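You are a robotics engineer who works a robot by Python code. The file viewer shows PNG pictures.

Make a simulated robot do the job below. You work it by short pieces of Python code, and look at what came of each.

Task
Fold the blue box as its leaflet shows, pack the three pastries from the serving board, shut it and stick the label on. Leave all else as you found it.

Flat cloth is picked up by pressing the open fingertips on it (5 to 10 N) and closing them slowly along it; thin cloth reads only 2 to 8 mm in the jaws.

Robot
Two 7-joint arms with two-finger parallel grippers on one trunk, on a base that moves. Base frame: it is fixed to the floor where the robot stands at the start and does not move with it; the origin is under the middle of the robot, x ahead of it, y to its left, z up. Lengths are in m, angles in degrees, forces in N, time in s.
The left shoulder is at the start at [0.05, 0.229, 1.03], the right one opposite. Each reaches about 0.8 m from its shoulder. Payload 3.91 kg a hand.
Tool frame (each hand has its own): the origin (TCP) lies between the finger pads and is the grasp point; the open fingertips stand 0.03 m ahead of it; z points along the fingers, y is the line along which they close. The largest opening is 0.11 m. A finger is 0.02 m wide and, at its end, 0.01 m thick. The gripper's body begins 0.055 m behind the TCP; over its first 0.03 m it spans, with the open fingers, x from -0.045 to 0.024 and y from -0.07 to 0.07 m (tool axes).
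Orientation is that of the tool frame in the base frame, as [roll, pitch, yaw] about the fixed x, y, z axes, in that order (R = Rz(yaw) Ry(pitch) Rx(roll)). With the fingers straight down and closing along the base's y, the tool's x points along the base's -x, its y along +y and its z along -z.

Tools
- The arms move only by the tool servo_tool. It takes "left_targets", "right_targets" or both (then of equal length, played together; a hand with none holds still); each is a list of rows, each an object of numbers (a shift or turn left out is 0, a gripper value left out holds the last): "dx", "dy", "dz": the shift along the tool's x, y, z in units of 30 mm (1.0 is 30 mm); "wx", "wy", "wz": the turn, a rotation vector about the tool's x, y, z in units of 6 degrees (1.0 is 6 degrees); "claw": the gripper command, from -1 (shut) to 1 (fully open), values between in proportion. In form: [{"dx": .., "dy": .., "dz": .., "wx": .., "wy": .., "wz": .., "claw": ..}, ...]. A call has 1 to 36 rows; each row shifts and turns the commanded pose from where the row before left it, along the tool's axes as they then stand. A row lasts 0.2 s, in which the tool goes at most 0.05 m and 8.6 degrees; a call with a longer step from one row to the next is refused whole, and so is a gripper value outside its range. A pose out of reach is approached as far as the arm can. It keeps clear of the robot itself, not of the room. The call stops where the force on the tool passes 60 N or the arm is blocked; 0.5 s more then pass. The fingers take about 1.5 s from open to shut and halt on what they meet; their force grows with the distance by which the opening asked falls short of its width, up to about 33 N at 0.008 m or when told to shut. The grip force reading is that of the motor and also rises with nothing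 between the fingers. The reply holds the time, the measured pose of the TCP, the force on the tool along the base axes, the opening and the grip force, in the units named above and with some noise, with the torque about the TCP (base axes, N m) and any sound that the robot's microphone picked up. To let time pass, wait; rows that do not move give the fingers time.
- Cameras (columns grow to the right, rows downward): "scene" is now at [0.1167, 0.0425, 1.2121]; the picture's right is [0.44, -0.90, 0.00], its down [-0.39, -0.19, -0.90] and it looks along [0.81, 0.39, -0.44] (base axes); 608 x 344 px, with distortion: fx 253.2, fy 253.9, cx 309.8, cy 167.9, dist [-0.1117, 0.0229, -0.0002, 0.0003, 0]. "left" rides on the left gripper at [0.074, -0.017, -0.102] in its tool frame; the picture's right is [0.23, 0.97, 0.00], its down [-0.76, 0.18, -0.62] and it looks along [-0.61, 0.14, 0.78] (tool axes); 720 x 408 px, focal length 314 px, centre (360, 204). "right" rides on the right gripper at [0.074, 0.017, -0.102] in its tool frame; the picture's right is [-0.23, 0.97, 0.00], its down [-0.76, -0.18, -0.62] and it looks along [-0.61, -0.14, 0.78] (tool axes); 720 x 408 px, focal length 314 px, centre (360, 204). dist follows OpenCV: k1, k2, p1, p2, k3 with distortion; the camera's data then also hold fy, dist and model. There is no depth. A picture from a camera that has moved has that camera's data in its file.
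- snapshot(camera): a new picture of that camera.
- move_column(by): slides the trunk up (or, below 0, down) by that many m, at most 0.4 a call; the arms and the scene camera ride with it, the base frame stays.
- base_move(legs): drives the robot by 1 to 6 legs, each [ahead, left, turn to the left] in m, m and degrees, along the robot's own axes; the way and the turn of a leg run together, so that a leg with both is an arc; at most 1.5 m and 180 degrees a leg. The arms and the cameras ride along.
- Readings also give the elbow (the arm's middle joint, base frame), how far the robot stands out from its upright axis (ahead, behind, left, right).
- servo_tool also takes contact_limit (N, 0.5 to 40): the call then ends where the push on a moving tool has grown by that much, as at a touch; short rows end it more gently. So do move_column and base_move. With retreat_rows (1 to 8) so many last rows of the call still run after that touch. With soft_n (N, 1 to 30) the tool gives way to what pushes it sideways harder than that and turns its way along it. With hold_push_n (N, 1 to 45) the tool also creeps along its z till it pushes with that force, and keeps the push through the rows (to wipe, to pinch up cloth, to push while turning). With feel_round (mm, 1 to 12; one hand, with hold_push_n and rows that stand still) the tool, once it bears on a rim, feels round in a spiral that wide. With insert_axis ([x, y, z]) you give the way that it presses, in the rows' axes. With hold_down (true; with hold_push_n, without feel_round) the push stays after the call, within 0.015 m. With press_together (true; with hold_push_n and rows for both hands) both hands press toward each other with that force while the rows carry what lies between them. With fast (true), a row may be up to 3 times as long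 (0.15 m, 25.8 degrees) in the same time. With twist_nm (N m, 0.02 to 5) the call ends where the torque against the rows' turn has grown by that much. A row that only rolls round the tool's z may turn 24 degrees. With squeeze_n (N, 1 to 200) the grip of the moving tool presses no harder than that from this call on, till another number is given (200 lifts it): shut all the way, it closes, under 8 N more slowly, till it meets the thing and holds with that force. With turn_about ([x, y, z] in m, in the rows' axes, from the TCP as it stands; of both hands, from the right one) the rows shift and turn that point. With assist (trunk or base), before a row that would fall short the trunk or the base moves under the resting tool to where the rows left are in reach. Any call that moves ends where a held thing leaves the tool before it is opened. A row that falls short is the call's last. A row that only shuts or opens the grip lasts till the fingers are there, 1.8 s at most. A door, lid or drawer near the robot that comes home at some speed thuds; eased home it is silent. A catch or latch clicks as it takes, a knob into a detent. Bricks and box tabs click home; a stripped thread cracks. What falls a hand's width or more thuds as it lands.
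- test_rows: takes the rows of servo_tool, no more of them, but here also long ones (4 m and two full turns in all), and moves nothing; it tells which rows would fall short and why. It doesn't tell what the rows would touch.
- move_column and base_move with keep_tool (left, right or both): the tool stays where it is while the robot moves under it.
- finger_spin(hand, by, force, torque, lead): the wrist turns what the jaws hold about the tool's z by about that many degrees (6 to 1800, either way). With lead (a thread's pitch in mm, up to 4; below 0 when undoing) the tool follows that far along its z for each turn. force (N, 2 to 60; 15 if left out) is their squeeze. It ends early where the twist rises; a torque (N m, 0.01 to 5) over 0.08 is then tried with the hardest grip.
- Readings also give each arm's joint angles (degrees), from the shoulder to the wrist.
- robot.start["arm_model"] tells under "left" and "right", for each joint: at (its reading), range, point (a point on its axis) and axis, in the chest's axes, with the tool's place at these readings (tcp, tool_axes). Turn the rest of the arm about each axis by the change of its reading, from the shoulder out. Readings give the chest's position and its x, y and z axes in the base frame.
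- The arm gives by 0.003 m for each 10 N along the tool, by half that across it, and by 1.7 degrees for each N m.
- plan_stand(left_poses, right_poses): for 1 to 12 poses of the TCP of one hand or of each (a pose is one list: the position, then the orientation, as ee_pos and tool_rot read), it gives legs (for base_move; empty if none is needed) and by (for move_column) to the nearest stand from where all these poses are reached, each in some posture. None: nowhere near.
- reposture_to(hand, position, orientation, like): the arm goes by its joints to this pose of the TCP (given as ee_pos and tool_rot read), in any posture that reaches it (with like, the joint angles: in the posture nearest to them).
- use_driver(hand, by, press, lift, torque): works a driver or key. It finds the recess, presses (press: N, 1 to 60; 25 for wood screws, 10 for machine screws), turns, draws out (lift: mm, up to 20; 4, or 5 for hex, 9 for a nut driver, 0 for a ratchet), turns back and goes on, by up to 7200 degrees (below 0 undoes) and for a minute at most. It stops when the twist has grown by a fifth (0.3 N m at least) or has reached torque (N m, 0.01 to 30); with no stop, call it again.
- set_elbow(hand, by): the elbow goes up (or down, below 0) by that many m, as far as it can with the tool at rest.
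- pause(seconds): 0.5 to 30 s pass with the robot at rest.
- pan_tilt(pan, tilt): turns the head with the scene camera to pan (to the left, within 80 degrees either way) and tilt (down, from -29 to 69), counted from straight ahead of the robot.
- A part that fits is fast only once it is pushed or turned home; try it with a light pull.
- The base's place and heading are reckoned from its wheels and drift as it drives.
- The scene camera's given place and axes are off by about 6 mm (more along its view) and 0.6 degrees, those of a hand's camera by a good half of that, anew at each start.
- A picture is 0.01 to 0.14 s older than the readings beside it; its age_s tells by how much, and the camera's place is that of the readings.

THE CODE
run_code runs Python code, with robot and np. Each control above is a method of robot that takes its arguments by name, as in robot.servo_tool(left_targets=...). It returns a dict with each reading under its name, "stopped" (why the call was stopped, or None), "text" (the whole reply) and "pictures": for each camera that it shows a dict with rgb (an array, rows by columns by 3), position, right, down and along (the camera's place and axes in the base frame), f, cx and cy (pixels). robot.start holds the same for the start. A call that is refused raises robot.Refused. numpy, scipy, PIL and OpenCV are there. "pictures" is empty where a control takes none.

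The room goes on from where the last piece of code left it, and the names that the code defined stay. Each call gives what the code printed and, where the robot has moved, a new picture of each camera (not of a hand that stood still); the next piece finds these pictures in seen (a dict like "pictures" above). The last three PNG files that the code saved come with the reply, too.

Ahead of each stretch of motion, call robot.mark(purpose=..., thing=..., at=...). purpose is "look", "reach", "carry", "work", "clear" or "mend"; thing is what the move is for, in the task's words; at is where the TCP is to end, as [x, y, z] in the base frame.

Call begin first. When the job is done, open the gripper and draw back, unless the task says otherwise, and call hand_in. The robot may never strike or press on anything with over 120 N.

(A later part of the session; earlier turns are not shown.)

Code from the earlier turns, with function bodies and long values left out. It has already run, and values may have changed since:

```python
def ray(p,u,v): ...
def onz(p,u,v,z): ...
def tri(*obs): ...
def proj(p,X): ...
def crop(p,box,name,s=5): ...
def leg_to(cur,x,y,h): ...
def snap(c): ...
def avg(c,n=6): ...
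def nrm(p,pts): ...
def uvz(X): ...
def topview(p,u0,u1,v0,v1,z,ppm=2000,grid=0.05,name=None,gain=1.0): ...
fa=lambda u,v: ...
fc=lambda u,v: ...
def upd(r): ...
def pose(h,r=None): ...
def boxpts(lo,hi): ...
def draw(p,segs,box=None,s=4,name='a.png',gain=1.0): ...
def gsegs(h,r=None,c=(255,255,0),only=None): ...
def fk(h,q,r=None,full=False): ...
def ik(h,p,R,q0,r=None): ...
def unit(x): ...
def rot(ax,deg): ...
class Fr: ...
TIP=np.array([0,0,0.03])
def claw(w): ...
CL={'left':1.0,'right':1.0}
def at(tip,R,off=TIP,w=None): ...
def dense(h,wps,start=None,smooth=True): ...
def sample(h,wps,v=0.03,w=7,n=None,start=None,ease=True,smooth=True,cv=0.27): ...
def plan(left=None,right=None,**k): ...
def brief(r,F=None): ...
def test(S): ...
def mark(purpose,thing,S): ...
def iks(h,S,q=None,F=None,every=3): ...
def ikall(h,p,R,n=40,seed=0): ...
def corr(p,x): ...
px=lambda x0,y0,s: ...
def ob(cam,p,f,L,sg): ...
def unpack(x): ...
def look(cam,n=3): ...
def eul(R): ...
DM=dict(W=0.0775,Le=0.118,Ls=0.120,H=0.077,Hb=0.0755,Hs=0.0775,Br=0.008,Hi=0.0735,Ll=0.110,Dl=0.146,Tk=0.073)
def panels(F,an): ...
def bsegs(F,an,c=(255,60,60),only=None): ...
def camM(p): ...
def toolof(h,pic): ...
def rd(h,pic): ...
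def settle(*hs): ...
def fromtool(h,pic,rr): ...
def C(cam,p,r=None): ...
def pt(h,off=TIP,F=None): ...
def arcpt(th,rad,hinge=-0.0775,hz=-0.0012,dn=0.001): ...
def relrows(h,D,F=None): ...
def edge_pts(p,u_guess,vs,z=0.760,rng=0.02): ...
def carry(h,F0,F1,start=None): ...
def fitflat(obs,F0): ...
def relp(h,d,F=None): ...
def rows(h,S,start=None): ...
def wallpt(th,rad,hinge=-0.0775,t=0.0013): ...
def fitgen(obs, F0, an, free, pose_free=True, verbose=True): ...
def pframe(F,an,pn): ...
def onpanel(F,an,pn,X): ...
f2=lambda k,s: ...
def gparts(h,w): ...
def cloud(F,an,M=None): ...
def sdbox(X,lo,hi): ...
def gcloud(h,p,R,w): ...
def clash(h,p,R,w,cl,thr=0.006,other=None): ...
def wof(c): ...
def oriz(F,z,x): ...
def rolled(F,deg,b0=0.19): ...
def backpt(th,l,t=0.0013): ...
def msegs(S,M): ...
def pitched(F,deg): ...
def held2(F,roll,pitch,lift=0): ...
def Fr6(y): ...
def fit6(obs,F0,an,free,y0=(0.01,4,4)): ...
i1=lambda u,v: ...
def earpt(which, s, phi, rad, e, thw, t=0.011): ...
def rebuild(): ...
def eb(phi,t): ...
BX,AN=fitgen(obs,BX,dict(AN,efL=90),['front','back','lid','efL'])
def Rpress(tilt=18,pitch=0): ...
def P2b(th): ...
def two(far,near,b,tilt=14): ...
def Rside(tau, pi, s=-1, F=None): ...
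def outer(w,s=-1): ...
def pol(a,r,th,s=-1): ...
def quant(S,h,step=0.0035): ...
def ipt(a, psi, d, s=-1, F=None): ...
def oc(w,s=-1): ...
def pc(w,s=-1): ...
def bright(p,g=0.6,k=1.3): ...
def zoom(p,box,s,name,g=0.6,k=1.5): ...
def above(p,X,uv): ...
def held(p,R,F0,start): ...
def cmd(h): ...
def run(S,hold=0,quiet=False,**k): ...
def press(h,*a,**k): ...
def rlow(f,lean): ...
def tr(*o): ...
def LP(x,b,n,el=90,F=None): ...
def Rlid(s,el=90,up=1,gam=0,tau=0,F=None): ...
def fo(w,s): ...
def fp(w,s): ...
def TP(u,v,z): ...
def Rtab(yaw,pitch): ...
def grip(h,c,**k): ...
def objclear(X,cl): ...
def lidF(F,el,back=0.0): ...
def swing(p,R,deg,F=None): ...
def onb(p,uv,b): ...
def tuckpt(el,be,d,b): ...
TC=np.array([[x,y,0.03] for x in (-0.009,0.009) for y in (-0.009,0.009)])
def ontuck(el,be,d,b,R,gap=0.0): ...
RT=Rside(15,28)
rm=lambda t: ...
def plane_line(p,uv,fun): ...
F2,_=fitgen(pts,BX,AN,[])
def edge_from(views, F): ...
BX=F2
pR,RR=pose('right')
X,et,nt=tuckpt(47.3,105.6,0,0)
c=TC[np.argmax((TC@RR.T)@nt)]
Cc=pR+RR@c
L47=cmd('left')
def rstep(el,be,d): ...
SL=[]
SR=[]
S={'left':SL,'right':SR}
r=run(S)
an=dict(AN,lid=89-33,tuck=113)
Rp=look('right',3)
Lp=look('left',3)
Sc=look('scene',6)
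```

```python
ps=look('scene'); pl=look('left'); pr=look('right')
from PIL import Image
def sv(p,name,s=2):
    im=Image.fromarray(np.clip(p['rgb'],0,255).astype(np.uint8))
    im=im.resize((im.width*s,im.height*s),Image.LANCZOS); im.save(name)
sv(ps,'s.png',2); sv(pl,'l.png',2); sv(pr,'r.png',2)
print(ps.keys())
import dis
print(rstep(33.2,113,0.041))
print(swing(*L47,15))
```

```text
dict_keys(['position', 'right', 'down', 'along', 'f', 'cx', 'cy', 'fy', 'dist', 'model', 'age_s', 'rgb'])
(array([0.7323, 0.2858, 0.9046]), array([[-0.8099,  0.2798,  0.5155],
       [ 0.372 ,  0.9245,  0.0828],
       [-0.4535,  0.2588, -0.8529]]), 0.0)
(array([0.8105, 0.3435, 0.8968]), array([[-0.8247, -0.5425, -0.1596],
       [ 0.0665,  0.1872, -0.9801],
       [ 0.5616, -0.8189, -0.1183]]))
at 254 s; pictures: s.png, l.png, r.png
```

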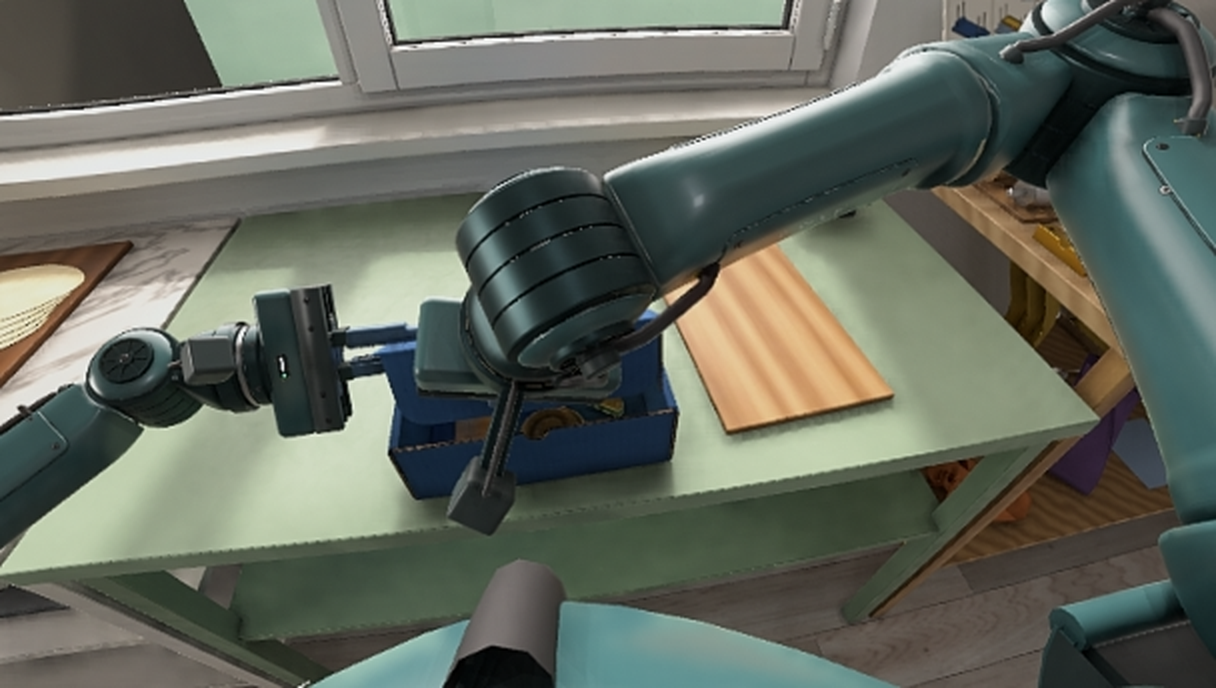

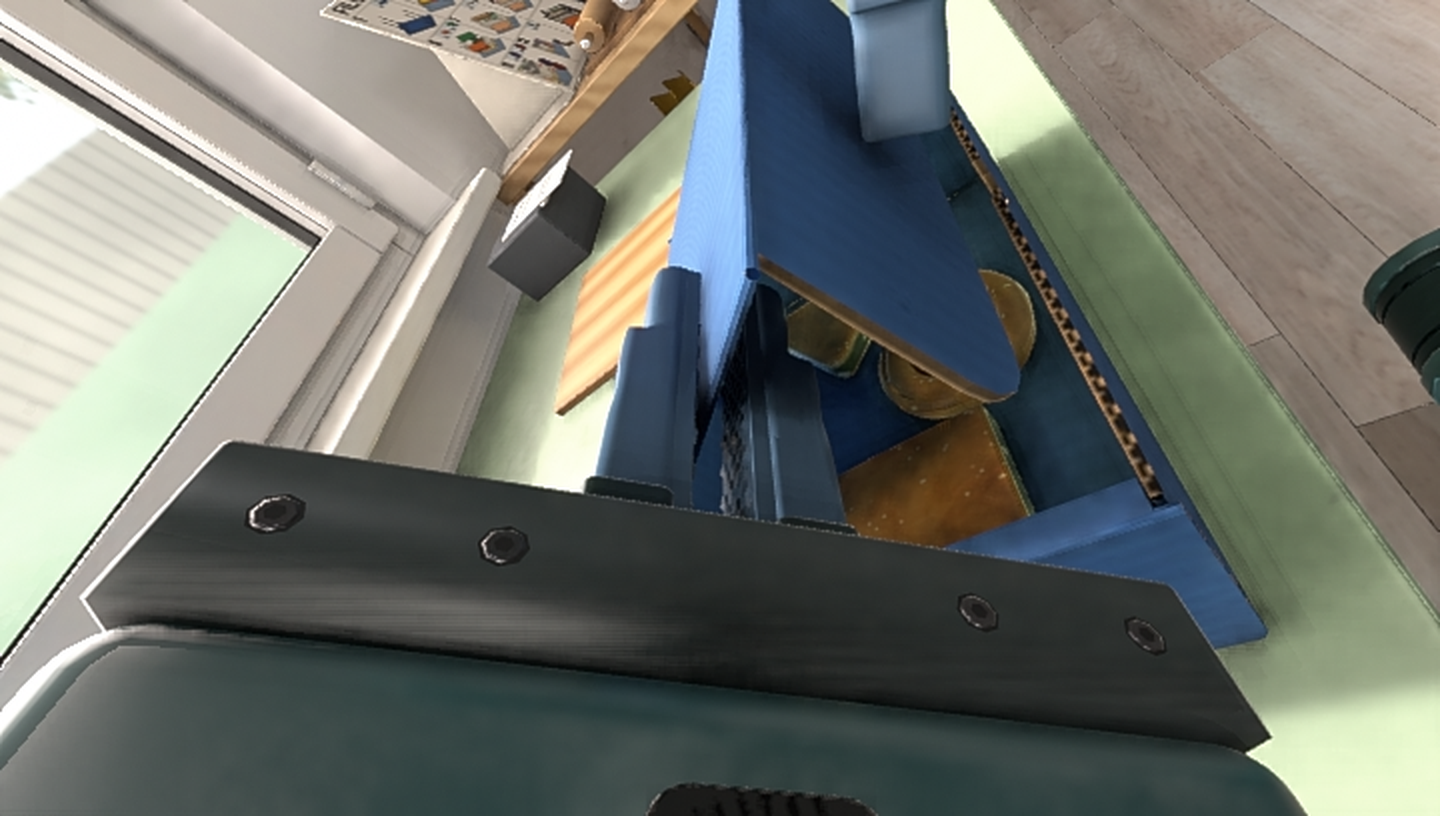

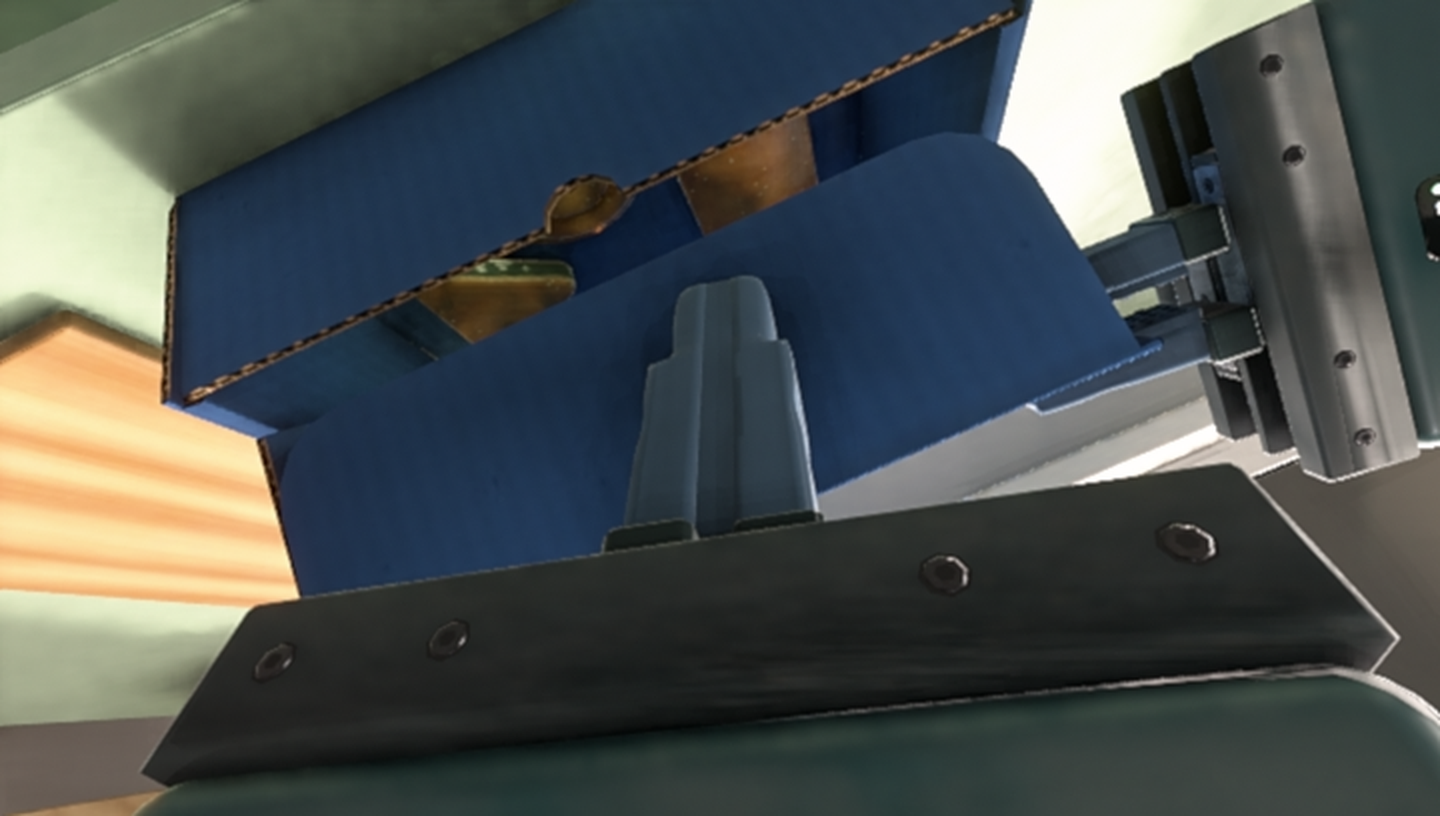

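```python
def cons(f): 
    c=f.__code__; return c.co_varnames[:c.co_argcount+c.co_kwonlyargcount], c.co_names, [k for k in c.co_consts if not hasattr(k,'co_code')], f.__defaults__
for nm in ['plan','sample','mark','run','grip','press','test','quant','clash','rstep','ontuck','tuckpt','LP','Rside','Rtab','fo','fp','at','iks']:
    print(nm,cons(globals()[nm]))
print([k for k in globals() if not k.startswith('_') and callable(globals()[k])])
```

```text
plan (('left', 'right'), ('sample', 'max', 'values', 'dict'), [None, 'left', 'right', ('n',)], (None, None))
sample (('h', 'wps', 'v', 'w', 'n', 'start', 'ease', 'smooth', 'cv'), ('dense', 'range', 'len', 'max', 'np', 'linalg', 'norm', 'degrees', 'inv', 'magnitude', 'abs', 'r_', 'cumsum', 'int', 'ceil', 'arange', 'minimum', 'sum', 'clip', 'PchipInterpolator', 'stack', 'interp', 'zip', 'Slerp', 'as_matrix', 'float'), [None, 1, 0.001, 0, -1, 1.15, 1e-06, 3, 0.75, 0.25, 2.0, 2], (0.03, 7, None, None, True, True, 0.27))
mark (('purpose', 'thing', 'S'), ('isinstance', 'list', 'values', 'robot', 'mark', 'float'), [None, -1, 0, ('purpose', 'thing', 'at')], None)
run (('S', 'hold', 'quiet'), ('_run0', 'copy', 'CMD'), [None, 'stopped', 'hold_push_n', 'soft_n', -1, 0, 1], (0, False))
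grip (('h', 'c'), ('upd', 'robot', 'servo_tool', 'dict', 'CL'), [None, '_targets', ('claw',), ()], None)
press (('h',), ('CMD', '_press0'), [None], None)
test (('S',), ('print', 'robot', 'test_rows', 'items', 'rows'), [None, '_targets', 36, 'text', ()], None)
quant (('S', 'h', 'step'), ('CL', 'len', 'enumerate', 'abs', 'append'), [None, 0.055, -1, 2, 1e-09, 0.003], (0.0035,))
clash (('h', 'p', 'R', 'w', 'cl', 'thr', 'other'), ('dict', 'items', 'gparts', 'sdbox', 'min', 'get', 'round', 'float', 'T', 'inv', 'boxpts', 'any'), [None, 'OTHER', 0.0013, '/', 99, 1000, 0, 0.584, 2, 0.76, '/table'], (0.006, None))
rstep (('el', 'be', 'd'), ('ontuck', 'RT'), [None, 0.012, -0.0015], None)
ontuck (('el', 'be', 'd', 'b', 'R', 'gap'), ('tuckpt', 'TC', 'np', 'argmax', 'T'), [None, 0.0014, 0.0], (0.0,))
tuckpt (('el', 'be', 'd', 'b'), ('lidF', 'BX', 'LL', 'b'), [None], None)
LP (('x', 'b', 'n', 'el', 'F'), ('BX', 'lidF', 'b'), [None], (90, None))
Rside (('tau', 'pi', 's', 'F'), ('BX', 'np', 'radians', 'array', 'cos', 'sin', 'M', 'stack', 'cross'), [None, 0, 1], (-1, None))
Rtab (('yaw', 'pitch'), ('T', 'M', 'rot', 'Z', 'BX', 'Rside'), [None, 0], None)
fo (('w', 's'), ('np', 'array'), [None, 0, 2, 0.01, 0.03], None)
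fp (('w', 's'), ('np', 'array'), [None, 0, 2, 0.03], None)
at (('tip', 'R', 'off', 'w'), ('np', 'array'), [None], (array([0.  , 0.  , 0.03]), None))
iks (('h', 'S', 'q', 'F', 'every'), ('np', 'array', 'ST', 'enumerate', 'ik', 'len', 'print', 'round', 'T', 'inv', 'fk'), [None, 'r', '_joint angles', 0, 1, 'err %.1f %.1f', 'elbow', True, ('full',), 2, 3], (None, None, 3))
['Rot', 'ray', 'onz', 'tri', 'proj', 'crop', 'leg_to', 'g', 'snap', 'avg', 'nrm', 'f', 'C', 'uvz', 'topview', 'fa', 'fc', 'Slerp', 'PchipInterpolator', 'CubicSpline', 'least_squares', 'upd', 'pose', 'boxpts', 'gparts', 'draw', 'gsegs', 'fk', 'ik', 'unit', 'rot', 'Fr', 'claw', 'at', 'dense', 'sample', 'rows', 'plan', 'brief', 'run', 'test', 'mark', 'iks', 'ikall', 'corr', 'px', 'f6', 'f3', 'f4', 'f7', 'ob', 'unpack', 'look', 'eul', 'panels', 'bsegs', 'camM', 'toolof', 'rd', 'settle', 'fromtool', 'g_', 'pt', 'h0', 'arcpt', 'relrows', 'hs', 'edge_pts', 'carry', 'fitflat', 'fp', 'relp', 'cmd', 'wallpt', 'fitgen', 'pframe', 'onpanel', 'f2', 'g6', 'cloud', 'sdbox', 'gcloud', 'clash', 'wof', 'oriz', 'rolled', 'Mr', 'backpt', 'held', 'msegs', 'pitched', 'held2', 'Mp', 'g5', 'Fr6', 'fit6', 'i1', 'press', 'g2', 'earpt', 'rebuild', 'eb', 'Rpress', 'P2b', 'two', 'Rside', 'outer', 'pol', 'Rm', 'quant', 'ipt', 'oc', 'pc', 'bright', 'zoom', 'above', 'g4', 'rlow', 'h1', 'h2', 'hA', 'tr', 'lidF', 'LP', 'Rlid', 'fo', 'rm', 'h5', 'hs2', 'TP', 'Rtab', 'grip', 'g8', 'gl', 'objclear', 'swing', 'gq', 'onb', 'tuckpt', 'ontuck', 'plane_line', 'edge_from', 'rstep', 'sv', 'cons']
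at 254 s; pictures: none, as the robot has not moved
```

```python
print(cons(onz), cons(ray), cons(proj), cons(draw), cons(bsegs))
for (x,y) in [(1036,310),(985,408),(1030,510),(1020,280)]:
    for hh in [0.005,0.015,0.025]:
        P=onz(pl,x/2,y/2,0.7625+hh)
        print((x,y),hh,BX.inv(P).round(4))
an=dict(AN); an['lid']=89-33.2; an['tuck']=113
draw(pl,bsegs(BX,an),box=(330,0,660,340),s=4,name='a.png')
```

```text
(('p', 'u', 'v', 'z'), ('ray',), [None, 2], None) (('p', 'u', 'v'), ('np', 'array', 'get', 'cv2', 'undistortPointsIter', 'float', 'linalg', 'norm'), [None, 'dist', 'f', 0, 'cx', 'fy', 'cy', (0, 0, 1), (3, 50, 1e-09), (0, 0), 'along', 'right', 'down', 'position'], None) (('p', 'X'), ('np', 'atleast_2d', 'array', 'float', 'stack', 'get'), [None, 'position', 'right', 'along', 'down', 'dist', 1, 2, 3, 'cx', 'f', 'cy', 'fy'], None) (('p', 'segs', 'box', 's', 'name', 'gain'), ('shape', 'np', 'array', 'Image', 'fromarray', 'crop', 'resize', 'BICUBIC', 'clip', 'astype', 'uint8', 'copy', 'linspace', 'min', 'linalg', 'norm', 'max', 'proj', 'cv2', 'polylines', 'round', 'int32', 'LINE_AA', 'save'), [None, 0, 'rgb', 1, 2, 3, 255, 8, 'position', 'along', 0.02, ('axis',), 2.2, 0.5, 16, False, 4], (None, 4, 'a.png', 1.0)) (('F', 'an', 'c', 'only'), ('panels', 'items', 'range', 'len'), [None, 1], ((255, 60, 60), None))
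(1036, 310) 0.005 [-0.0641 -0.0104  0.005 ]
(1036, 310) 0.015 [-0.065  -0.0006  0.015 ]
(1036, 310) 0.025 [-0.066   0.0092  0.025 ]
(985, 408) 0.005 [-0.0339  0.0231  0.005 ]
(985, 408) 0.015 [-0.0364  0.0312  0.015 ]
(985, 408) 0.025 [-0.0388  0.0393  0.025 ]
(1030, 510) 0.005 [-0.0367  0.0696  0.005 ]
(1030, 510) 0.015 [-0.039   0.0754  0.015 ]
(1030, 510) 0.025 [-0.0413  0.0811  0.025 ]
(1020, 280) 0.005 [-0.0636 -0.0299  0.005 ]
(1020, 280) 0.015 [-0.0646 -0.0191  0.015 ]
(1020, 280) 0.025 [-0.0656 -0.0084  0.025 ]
at 254 s; pictures: a.png
```

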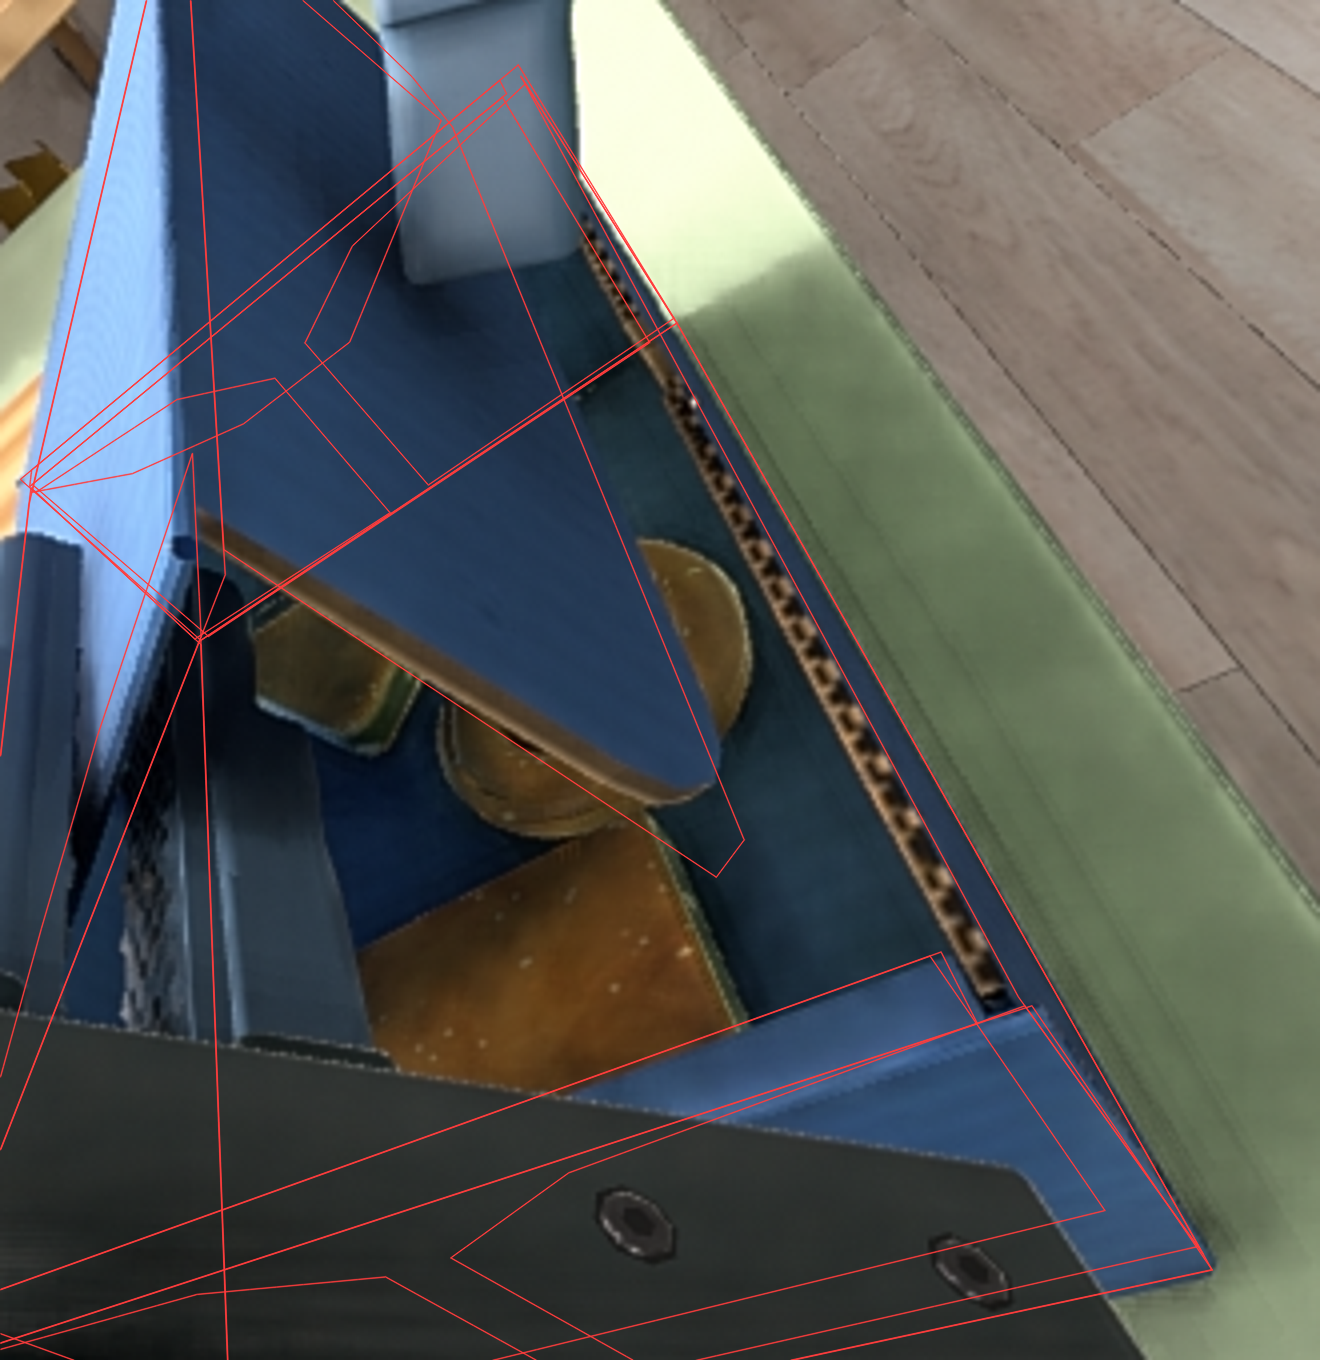

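```python
for k,P in panels(an).items() if False else []: pass
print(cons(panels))
try:
    pn=panels(BX,an)
    print({k:[BX.inv(p).round(3).tolist() for p in v] for k,v in pn.items() if k in('dL','dR','tuck')})
except Exception as e: print(e)
def lidn(el):  # outward (up) normal of lid in base frame
    e=np.radians(el); return BX.M@np.array([np.sin(e),0,np.cos(e)]) if isinstance(BX.M,np.ndarray) else None
print(type(BX.M), lidF(BX,23), LP(0.13,0,0.0,23), BX.inv(LP(0.13,0,0.01,23)), BX.inv(LP(0.13,0,0.0,23)))
print(TC)
```

```text
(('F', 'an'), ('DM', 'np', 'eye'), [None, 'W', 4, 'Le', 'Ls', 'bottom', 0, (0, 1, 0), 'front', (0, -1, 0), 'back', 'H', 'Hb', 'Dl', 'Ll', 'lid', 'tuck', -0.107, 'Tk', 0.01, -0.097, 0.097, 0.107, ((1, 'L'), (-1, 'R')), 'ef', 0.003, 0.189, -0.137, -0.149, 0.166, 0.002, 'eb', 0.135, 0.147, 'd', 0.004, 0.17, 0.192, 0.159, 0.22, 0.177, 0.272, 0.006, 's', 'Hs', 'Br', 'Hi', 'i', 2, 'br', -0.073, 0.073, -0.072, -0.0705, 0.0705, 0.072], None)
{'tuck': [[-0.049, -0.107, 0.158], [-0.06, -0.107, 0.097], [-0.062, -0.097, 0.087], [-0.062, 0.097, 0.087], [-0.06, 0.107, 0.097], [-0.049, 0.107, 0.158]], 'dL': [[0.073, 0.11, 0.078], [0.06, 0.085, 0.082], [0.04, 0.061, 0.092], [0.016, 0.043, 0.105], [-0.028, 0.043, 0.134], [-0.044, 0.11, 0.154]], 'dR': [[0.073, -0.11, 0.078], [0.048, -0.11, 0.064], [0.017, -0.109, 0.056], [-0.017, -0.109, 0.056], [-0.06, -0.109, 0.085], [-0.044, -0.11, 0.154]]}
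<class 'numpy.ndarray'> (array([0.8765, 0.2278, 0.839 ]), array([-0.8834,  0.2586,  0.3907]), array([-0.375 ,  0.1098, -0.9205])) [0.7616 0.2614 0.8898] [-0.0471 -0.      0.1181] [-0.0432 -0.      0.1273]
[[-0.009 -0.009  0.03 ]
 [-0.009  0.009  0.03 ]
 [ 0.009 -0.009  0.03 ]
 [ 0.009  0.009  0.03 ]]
at 254 s; pictures: none, as the robot has not moved
```

```python
SL=[];SR=[]
for dd,d in [(17,0.040),(19.7,0.0387),(22.5,0.0373),(25,0.036)]:
    p,R=swing(*L47,dd); SL.append((p,R,-1.0))
    p,R,c=rstep(48.2-dd,113,d); SR.append((p,R,-1.0))
an=dict(AN); an['lid']=89-23.2; an['tuck']=113
cl=cloud(BX,an)
print(clash('left',SL[-1][0],SL[-1][1],0.008,cl,0.02))
print(clash('right',SR[-1][0],SR[-1][1],0.0,cl,0.02))
print(CL)
S={'left':SL,'right':SR}
mark('work','blue box lid',{'right':SR})
r=run(S)
for h in S: print(h,BX.inv(pose(h)[0]+pose(h)[1]@TIP).round(4))
```

```text
{'tip/lid': -3, 'tip/dL': 0, 'fin/lid': -2, 'fin/tuck': 15, 'fin/dL': 1, 'fin/sL': 20, 'fin/brL': 17, 'fin/iL': 18}
{'tip/front': 8, 'tip/lid': 17, 'tip/tuck': -3, 'fin/lid': 15, 'fin/tuck': 8}
{'left': -1.0, 'right': -1.0}
stopped: None clock 255.4
   left joints allow a turn about the tool's z of [230.0, -150.0]
   right joints allow a turn about the tool's z of [260.0, -120.0]
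  left tip [-0.0203  0.0631  0.1155] z [ 0.15 -0.98 -0.09] F [ 2.2 -0.1  4.6] w 0.0081 g 31.9 q [23.8, 57.9, -35.4, 116.9, 134.2, -39.3, 40.6]
  right tip [-0.0706  0.005   0.0927] z [ 0.47  0.23 -0.85] F [-3.2 -0.3  0. ] w 0.0 g 25.4 q [103.6, 19.6, -97.4, 130.3, -113.9, 76.7, -62.2]
left [-0.0203  0.0631  0.1155]
right [-0.0706  0.005   0.0927]
at 255 s; pictures: scene, right, left
```

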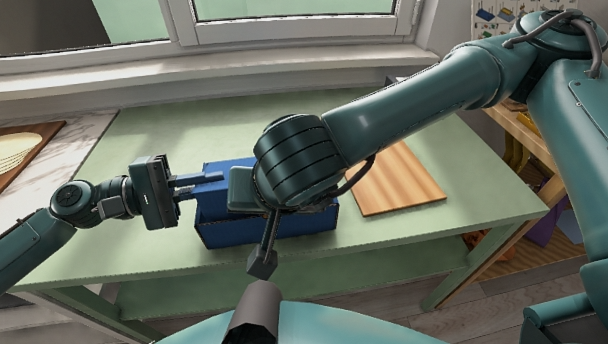

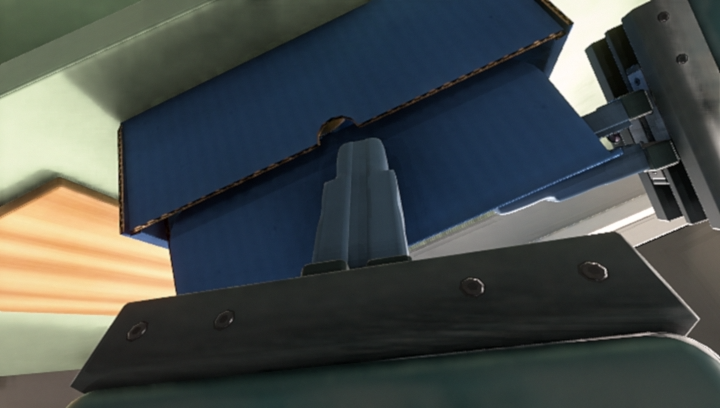

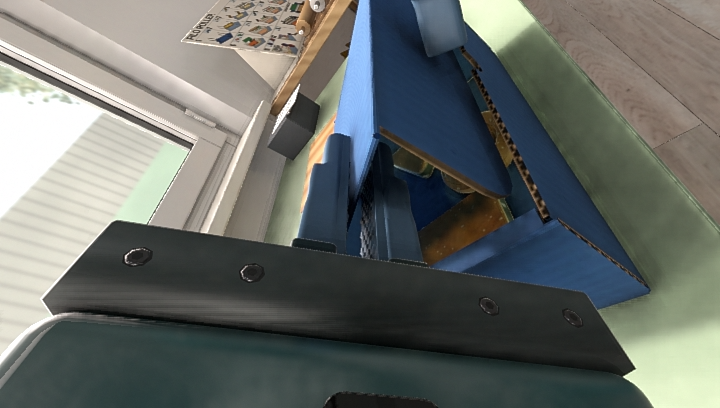

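```python
def onlid(el,x,b,R,gap=0.0):
    o,dx,dn=lidF(BX,el)
    P=LP(x,b,-(0.0014+gap),el)
    W=TC@R.T
    k=np.argmax(W@dn)
    off=W[k].copy()
    mid=(TC@R.T).mean(0)
    # keep centre in b
    off=off-BX.b*((off-mid)@BX.b)
    return (P-off,R,-1.0)
RB=Rside(12,18)
pe=onlid(23.2,0.132,-0.005,RB,0.0005)
print(BX.inv(pe[0]+RB@TIP))
wp=[(at(BX.P(-0.083,0.003,0.108),RT),RT,-1.0),
    (at(BX.P(-0.083,0.0,0.139),Rside(14,25)),Rside(14,25),-1.0),
    (at(BX.P(-0.068,-0.003,0.152),Rside(13,21)),Rside(13,21),-1.0),
    onlid(23.2,0.133,-0.005,RB,0.007),pe]
S=plan(right=wp,v=0.02)
an=dict(AN); an['lid']=89-23.2; an['tuck']=101
cl=cloud(BX,an)
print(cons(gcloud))
pL,RL=pose('left')
for p,R,c in S['right']:
    print(BX.inv(p+R@TIP).round(3),clash('right',p,R,0.0,cl,0.006,other=gcloud('left',pL,RL,0.008)))
test(S)
```

```text
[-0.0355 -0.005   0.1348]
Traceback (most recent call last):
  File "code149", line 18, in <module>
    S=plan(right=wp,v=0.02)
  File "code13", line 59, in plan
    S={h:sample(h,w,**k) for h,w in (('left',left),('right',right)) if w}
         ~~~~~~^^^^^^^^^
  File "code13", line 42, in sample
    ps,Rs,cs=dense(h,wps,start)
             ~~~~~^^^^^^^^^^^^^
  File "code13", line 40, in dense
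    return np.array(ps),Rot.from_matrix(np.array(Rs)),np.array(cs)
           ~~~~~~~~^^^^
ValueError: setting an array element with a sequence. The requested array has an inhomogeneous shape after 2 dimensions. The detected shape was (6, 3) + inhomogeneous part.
at 255 s; pictures: none, as the robot has not moved
```

```python
print(at(BX.P(0,0,0.1),RT), at(BX.P(0,0,0.1),RT,w=0.0)[2])
def A(tip,R,w=0.0,off=TIP):
    return (np.array(tip)-R@off,R,claw(w) if w>0 else -1.0)
wp=[A(BX.P(-0.083,0.003,0.108),RT),
    A(BX.P(-0.083,0.0,0.139),Rside(14,25)),
    A(BX.P(-0.066,-0.003,0.153),Rside(13,21)),
    onlid(23.2,0.133,-0.005,RB,0.007),pe]
S=plan(right=wp,v=0.02)
an=dict(AN); an['lid']=89-23.2; an['tuck']=101
cl=cloud(BX,an)
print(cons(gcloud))
pL,RL=pose('left')
for p,R,c in S['right']:
    print(BX.inv(p+R@TIP).round(3),clash('right',p,R,0.0,cl,0.006,other=gcloud('left',pL,RL,0.008)))
test(S)
```

```text
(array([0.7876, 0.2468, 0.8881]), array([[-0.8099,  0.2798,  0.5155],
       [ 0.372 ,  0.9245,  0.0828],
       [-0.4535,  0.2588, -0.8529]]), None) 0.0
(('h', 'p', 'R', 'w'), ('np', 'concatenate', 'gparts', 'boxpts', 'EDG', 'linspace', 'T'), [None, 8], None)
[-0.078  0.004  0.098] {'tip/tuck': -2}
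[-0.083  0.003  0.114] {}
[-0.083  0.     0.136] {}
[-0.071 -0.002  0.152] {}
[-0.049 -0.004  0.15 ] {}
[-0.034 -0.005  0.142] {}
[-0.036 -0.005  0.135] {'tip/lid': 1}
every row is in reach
at 255 s; pictures: scene
```

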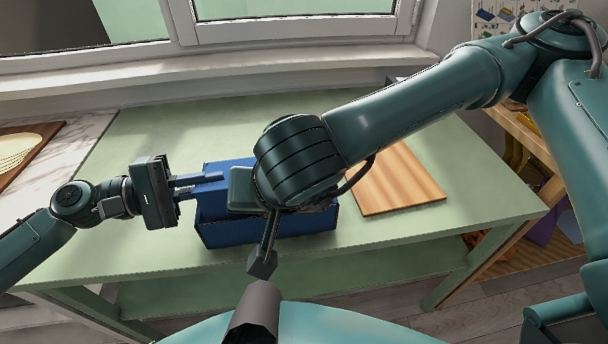

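```python
mark('reach','blue box lid',S)
r=run(S,hold=2)
```

```text
stopped: None clock 257.2
   left_mean force [2.11, -0.09, 4.24]
   right_mean force [-0.41, 0.23, 0.86]
   right joints allow a turn about the tool's z of [260.0, -80.0]
  left tip [-0.0208  0.063   0.1156] z [ 0.15 -0.98 -0.09] F [1.6 0.5 4.1] w 0.008 g 31.9 q [23.8, 57.9, -35.4, 116.9, 134.3, -39.6, 40.5]
  right tip [-0.0346 -0.0044  0.1365] z [ 0.31  0.2  -0.93] F [ 0.1 -1.   0.9] w 0.0 g 24.5 q [105.1, 22.7, -90.2, 116.5, -93.7, 78.1, -84.5]
at 257 s; pictures: scene, right
```

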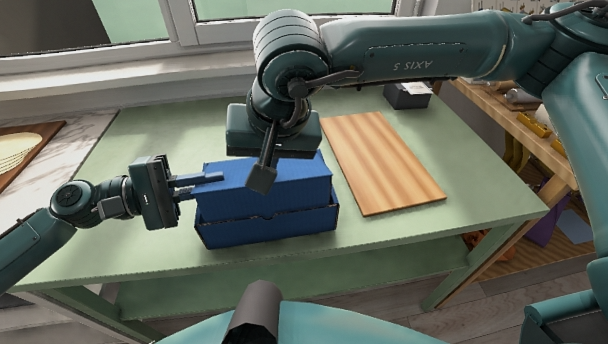

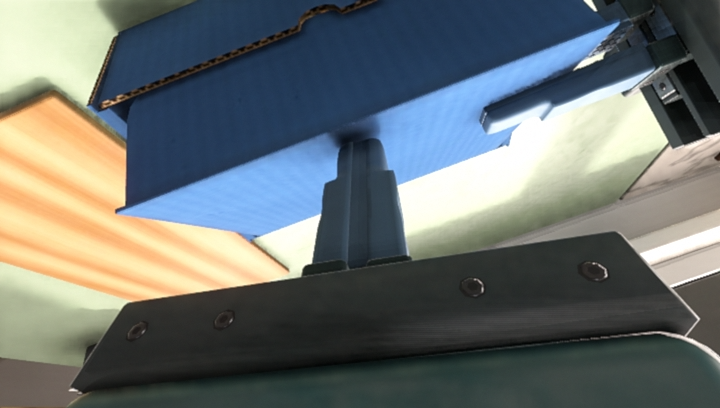

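```python
p0,R0=cmd('left')[:2]
pm,Rm_=pose('left')
n23=-lidF(BX,23.2)[2]
c=claw(0.017)
wp=[(pm+n23*0.0005,R0,c),(pm+n23*0.001+BX.b*0.012,R0,c),(pm+n23*0.002+BX.b*0.028,R0,c),(pm+n23*0.003+BX.b*0.044,R0,c),(pm+n23*0.005+BX.b*0.060,R0,c),(pm+n23*0.008+BX.b*0.078,R0,c),(pm+n23*0.012+BX.b*0.092,R0,c),(pm+n23*0.014+BX.b*0.098,R0,c)]
S={'left':[(p0,R0,c)]+wp}
for p,R,cc in S['left']:
    print(BX.inv(p+R@TIP).round(3),clash('left',p,R,0.017,cl,0.008))
test(S)
```

```text
[-0.024  0.063  0.114] {'tip/dL': 4, 'fin/dL': 6, 'tip/lid': 2, 'fin/lid': 3}
[-0.021  0.063  0.116] {'tip/dL': 1, 'fin/lid': 5, 'fin/dL': 3, 'tip/lid': 4}
[-0.021  0.075  0.116] {'tip/dL': 2, 'fin/lid': 6, 'fin/dL': 4, 'tip/lid': 5}
[-0.02   0.091  0.117] {'tip/lid': 6, 'tip/dL': 3, 'fin/lid': 8, 'fin/dL': 5}
[-0.02   0.107  0.118] {'tip/lid': 7, 'tip/dL': 4}
[-0.019  0.123  0.12 ] {}
[-0.018  0.141  0.123] {}
[-0.016  0.155  0.126] {}
[-0.016  0.161  0.128] {}
every row is in reach
at 257 s; pictures: scene
```

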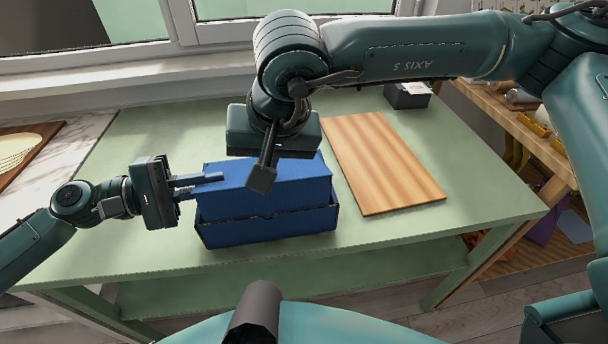

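```python
mark('clear','blue box lid',S)
r=run(S,hold=2)
pl=look('left'); zoom(pl,(200,40,680,330),3,'a.png')
```

```text
stopped: None clock 260.6
   left_mean force [-0.05, 0.09, -0.12]
   right_mean force [0.2, 0.72, 2.45]
   left joints allow a turn about the tool's z of [230.0, -150.0]
  left tip [-0.015   0.1622  0.1264] z [ 0.14 -0.99 -0.1 ] F [-0.9 -0.8  0.5] w 0.0171 g 0.0 q [10.4, 63.3, -14.8, 109.2, 143.9, -57.0, 34.4]
  right tip [-0.0346 -0.0038  0.1367] z [ 0.31  0.2  -0.93] F [0.7 0.8 2. ] w 0.0 g 25.0 q [105.1, 22.6, -90.2, 116.6, -93.9, 77.9, -84.4]
at 261 s; pictures: scene, left, a.png
```

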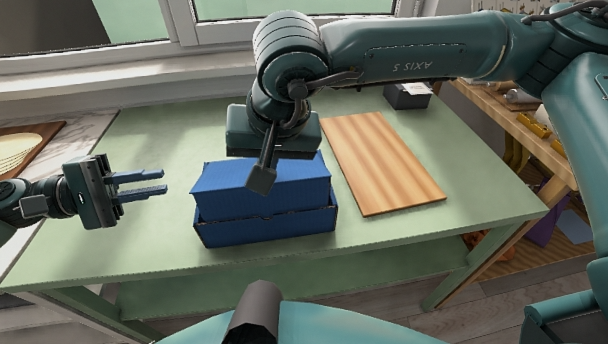

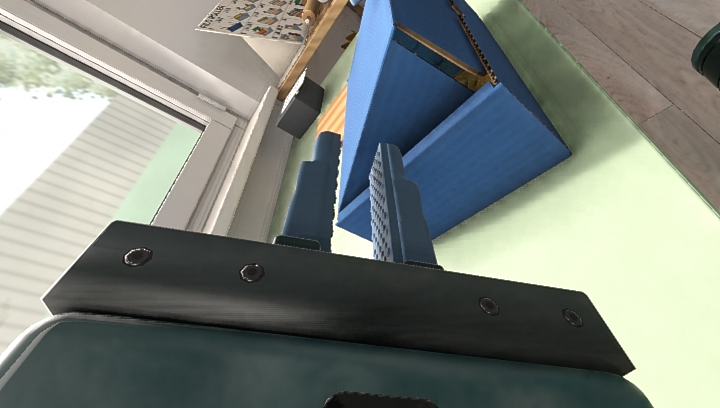

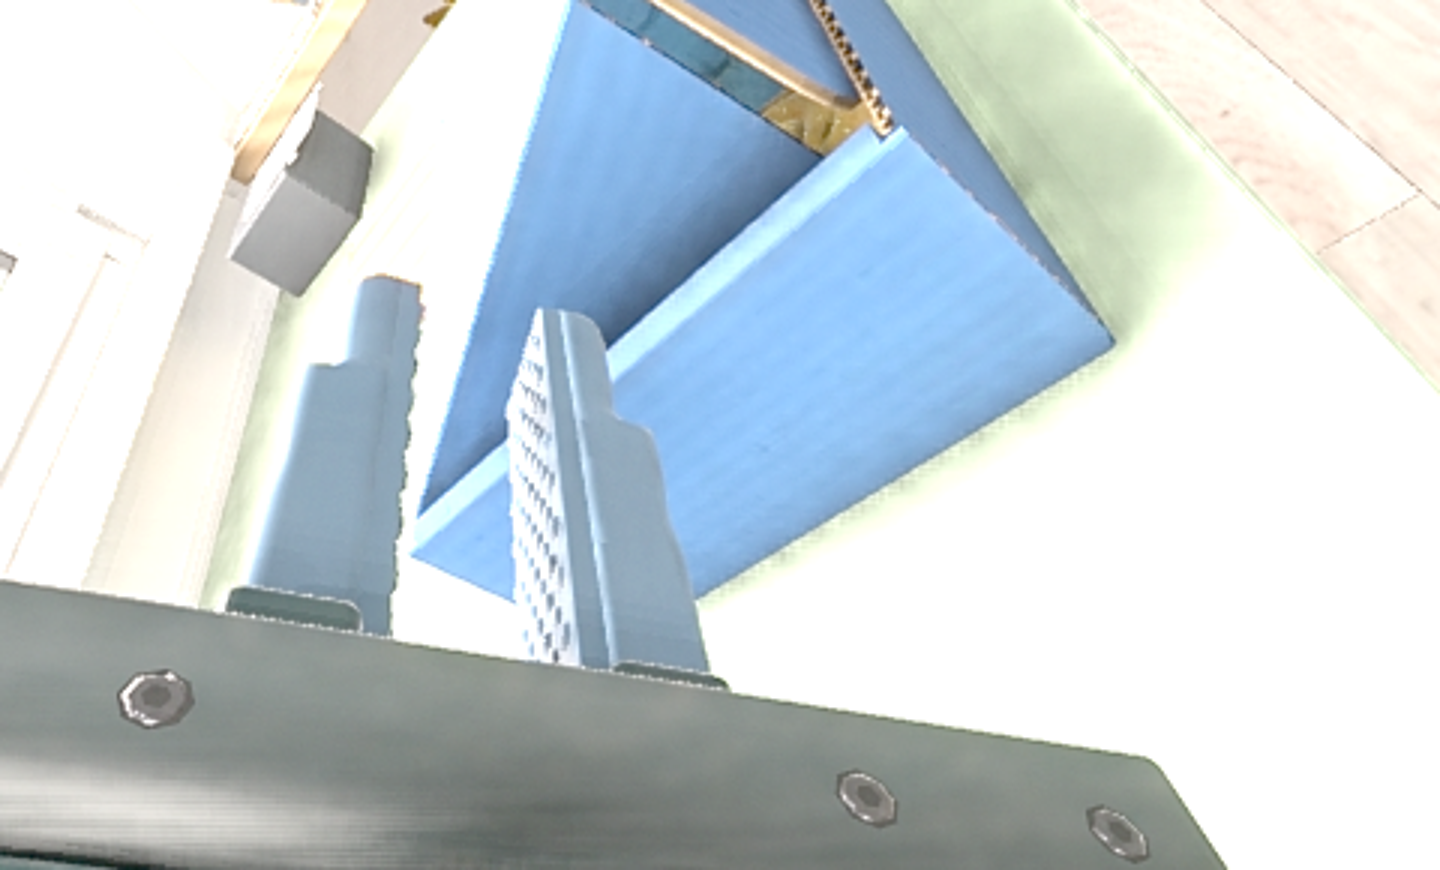

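```python
segs=[]
an=dict(AN); an['lid']=89-24; an['tuck']=101
segs+=bsegs(BX,an,(255,60,60),only=['lid','tuck','sL','front'])
for ang,c in [(105,(0,255,0)),(120,(255,255,0)),(135,(255,0,255))]:
    a2=dict(an); a2['dL']=ang
    segs+=bsegs(BX,a2,c,only=['dL'])
draw(pl,segs,box=(300,0,600,260),s=4,name='a.png')
ps=look('scene')
draw(ps,bsegs(BX,an,(255,60,60),only=['lid','tuck','sL','sR','front']),box=(170,130,360,270),s=6,name='b.png')
```

```text
at 261 s; pictures: a.png, b.png
```

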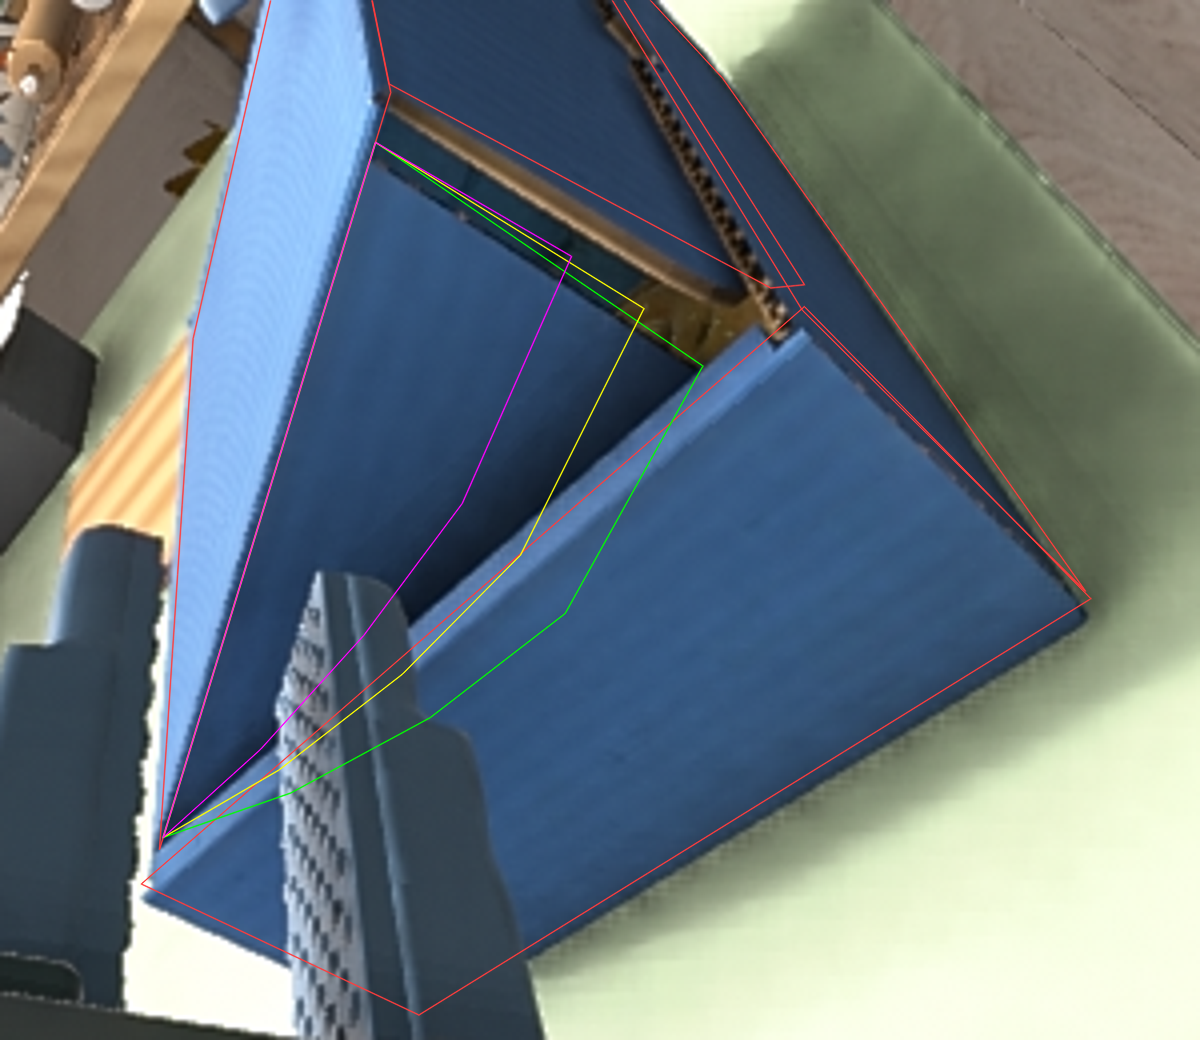

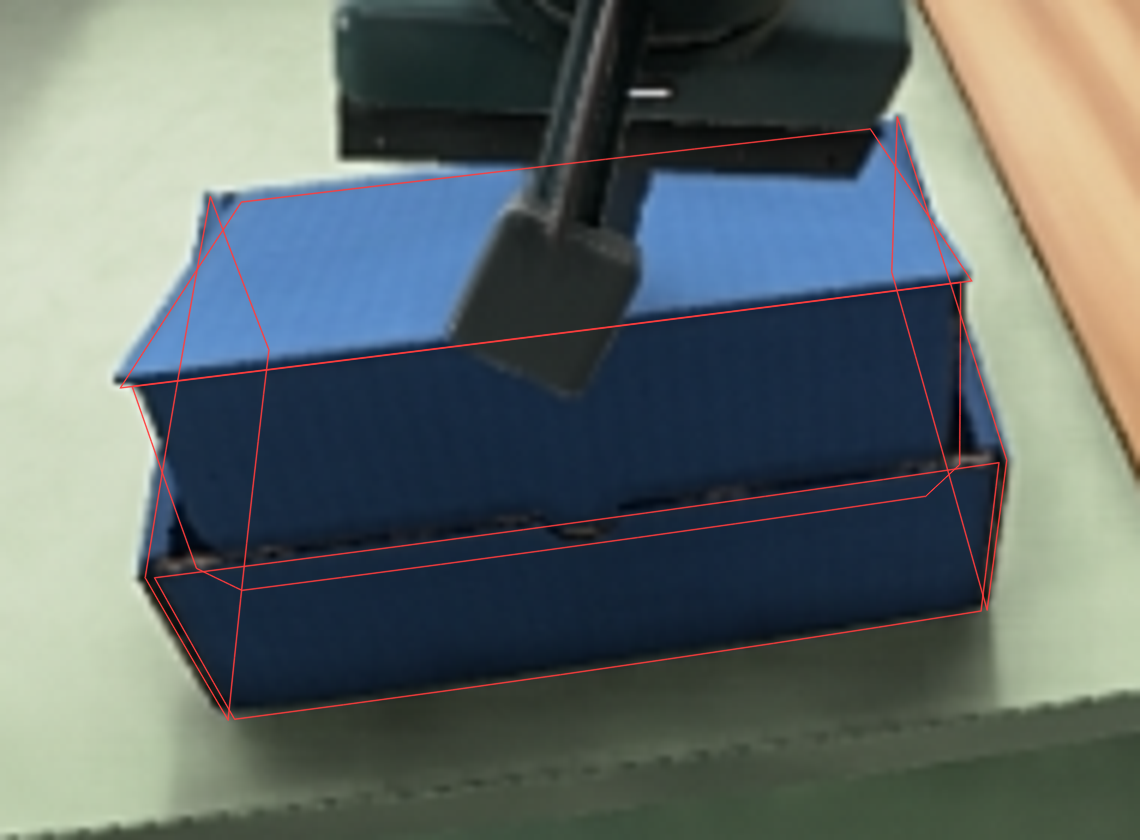

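```python
els=[22,19,16,13,10,7.5,5,3,1.5,0.3,-0.7]
S={'right':[onlid(e,0.132,-0.005,RB,0.0) for e in els]}
mark('work','blue box lid',S)
r=run(S,hold=2,contact_limit=9)
print(r['text'][-700:])
```

```text
stopped: None clock 263.8
   left_mean force [-0.13, 0.11, -0.01]
   right_mean force [0.2, 0.31, 1.59]
   right joints allow a turn about the tool's z of [270.0, -90.0]
  left tip [-0.0151  0.1621  0.1267] z [ 0.14 -0.99 -0.1 ] F [-0.2  0.3  0. ] w 0.0171 g 0.0 q [10.3, 63.3, -14.8, 109.2, 144.0, -57.0, 34.4]
  right tip [-0.0471 -0.0055  0.083 ] z [ 0.31  0.2  -0.93] F [-0.5  0.4  1.7] w 0.0 g 25.0 q [100.1, 22.7, -95.2, 120.6, -102.4, 74.7, -79.5]
0.6322, 0.8118, 0.8876]
right_ee_pos: [0.7456, 0.2542, 0.8734]
right_tool_rot: [167.4, 17.8, 159.8]
right_ft_force: [-0.4, 0.5, 1.7]
right_mean force: [0.2, 0.31, 1.59]
right_torque: [0.01, -0.03, 0.04]
right_width: 0.0
right_grasp_force: 25.0
right_joint angles: [100.1, 22.7, -95.2, 120.6, -102.4, 74.7, -79.5]
right_elbow: [0.601, -0.0556, 1.0788]
right joints allow a turn about the tool's z of: [270.0, -90.0]
trunk travel left (down, up): [-0.247, 0.256]
robot x, y, heading: [0.382, 0.3655, -18.5]
stands out: [0.446, 0.295, 0.575, 0.385]
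chest position: [0.383, 0.3654, 1.028]
chest axes: [[0.9488, -0.3158, 0.0001], [0.3158, 0.9488, 0.0], [-0.0001, 0.0001, 1.0]]
head pan, tilt: [-8.1, 43.9]
at 264 s; pictures: scene, right
```

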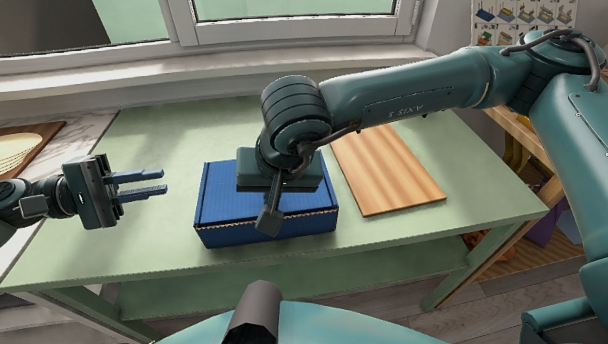

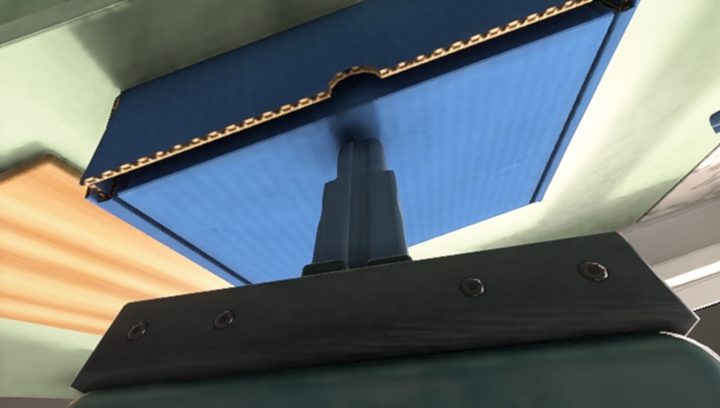

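```python
pl=look('left'); pr=look('right'); ps=look('scene')
an=dict(AN); an['lid']=89; an['tuck']=90
sg=bsegs(BX,an,(255,60,60),only=['lid','sL','sR','front','brL','brR'])
draw(pl,[],box=(300,0,600,260),s=4,name='a.png')
draw(pl,sg,box=(300,0,600,260),s=4,name='b.png')
draw(pr,sg,box=(60,0,660,300),s=2.5 if False else 3,name='c.png')
```

```text
at 264 s; pictures: a.png, b.png, c.png
```

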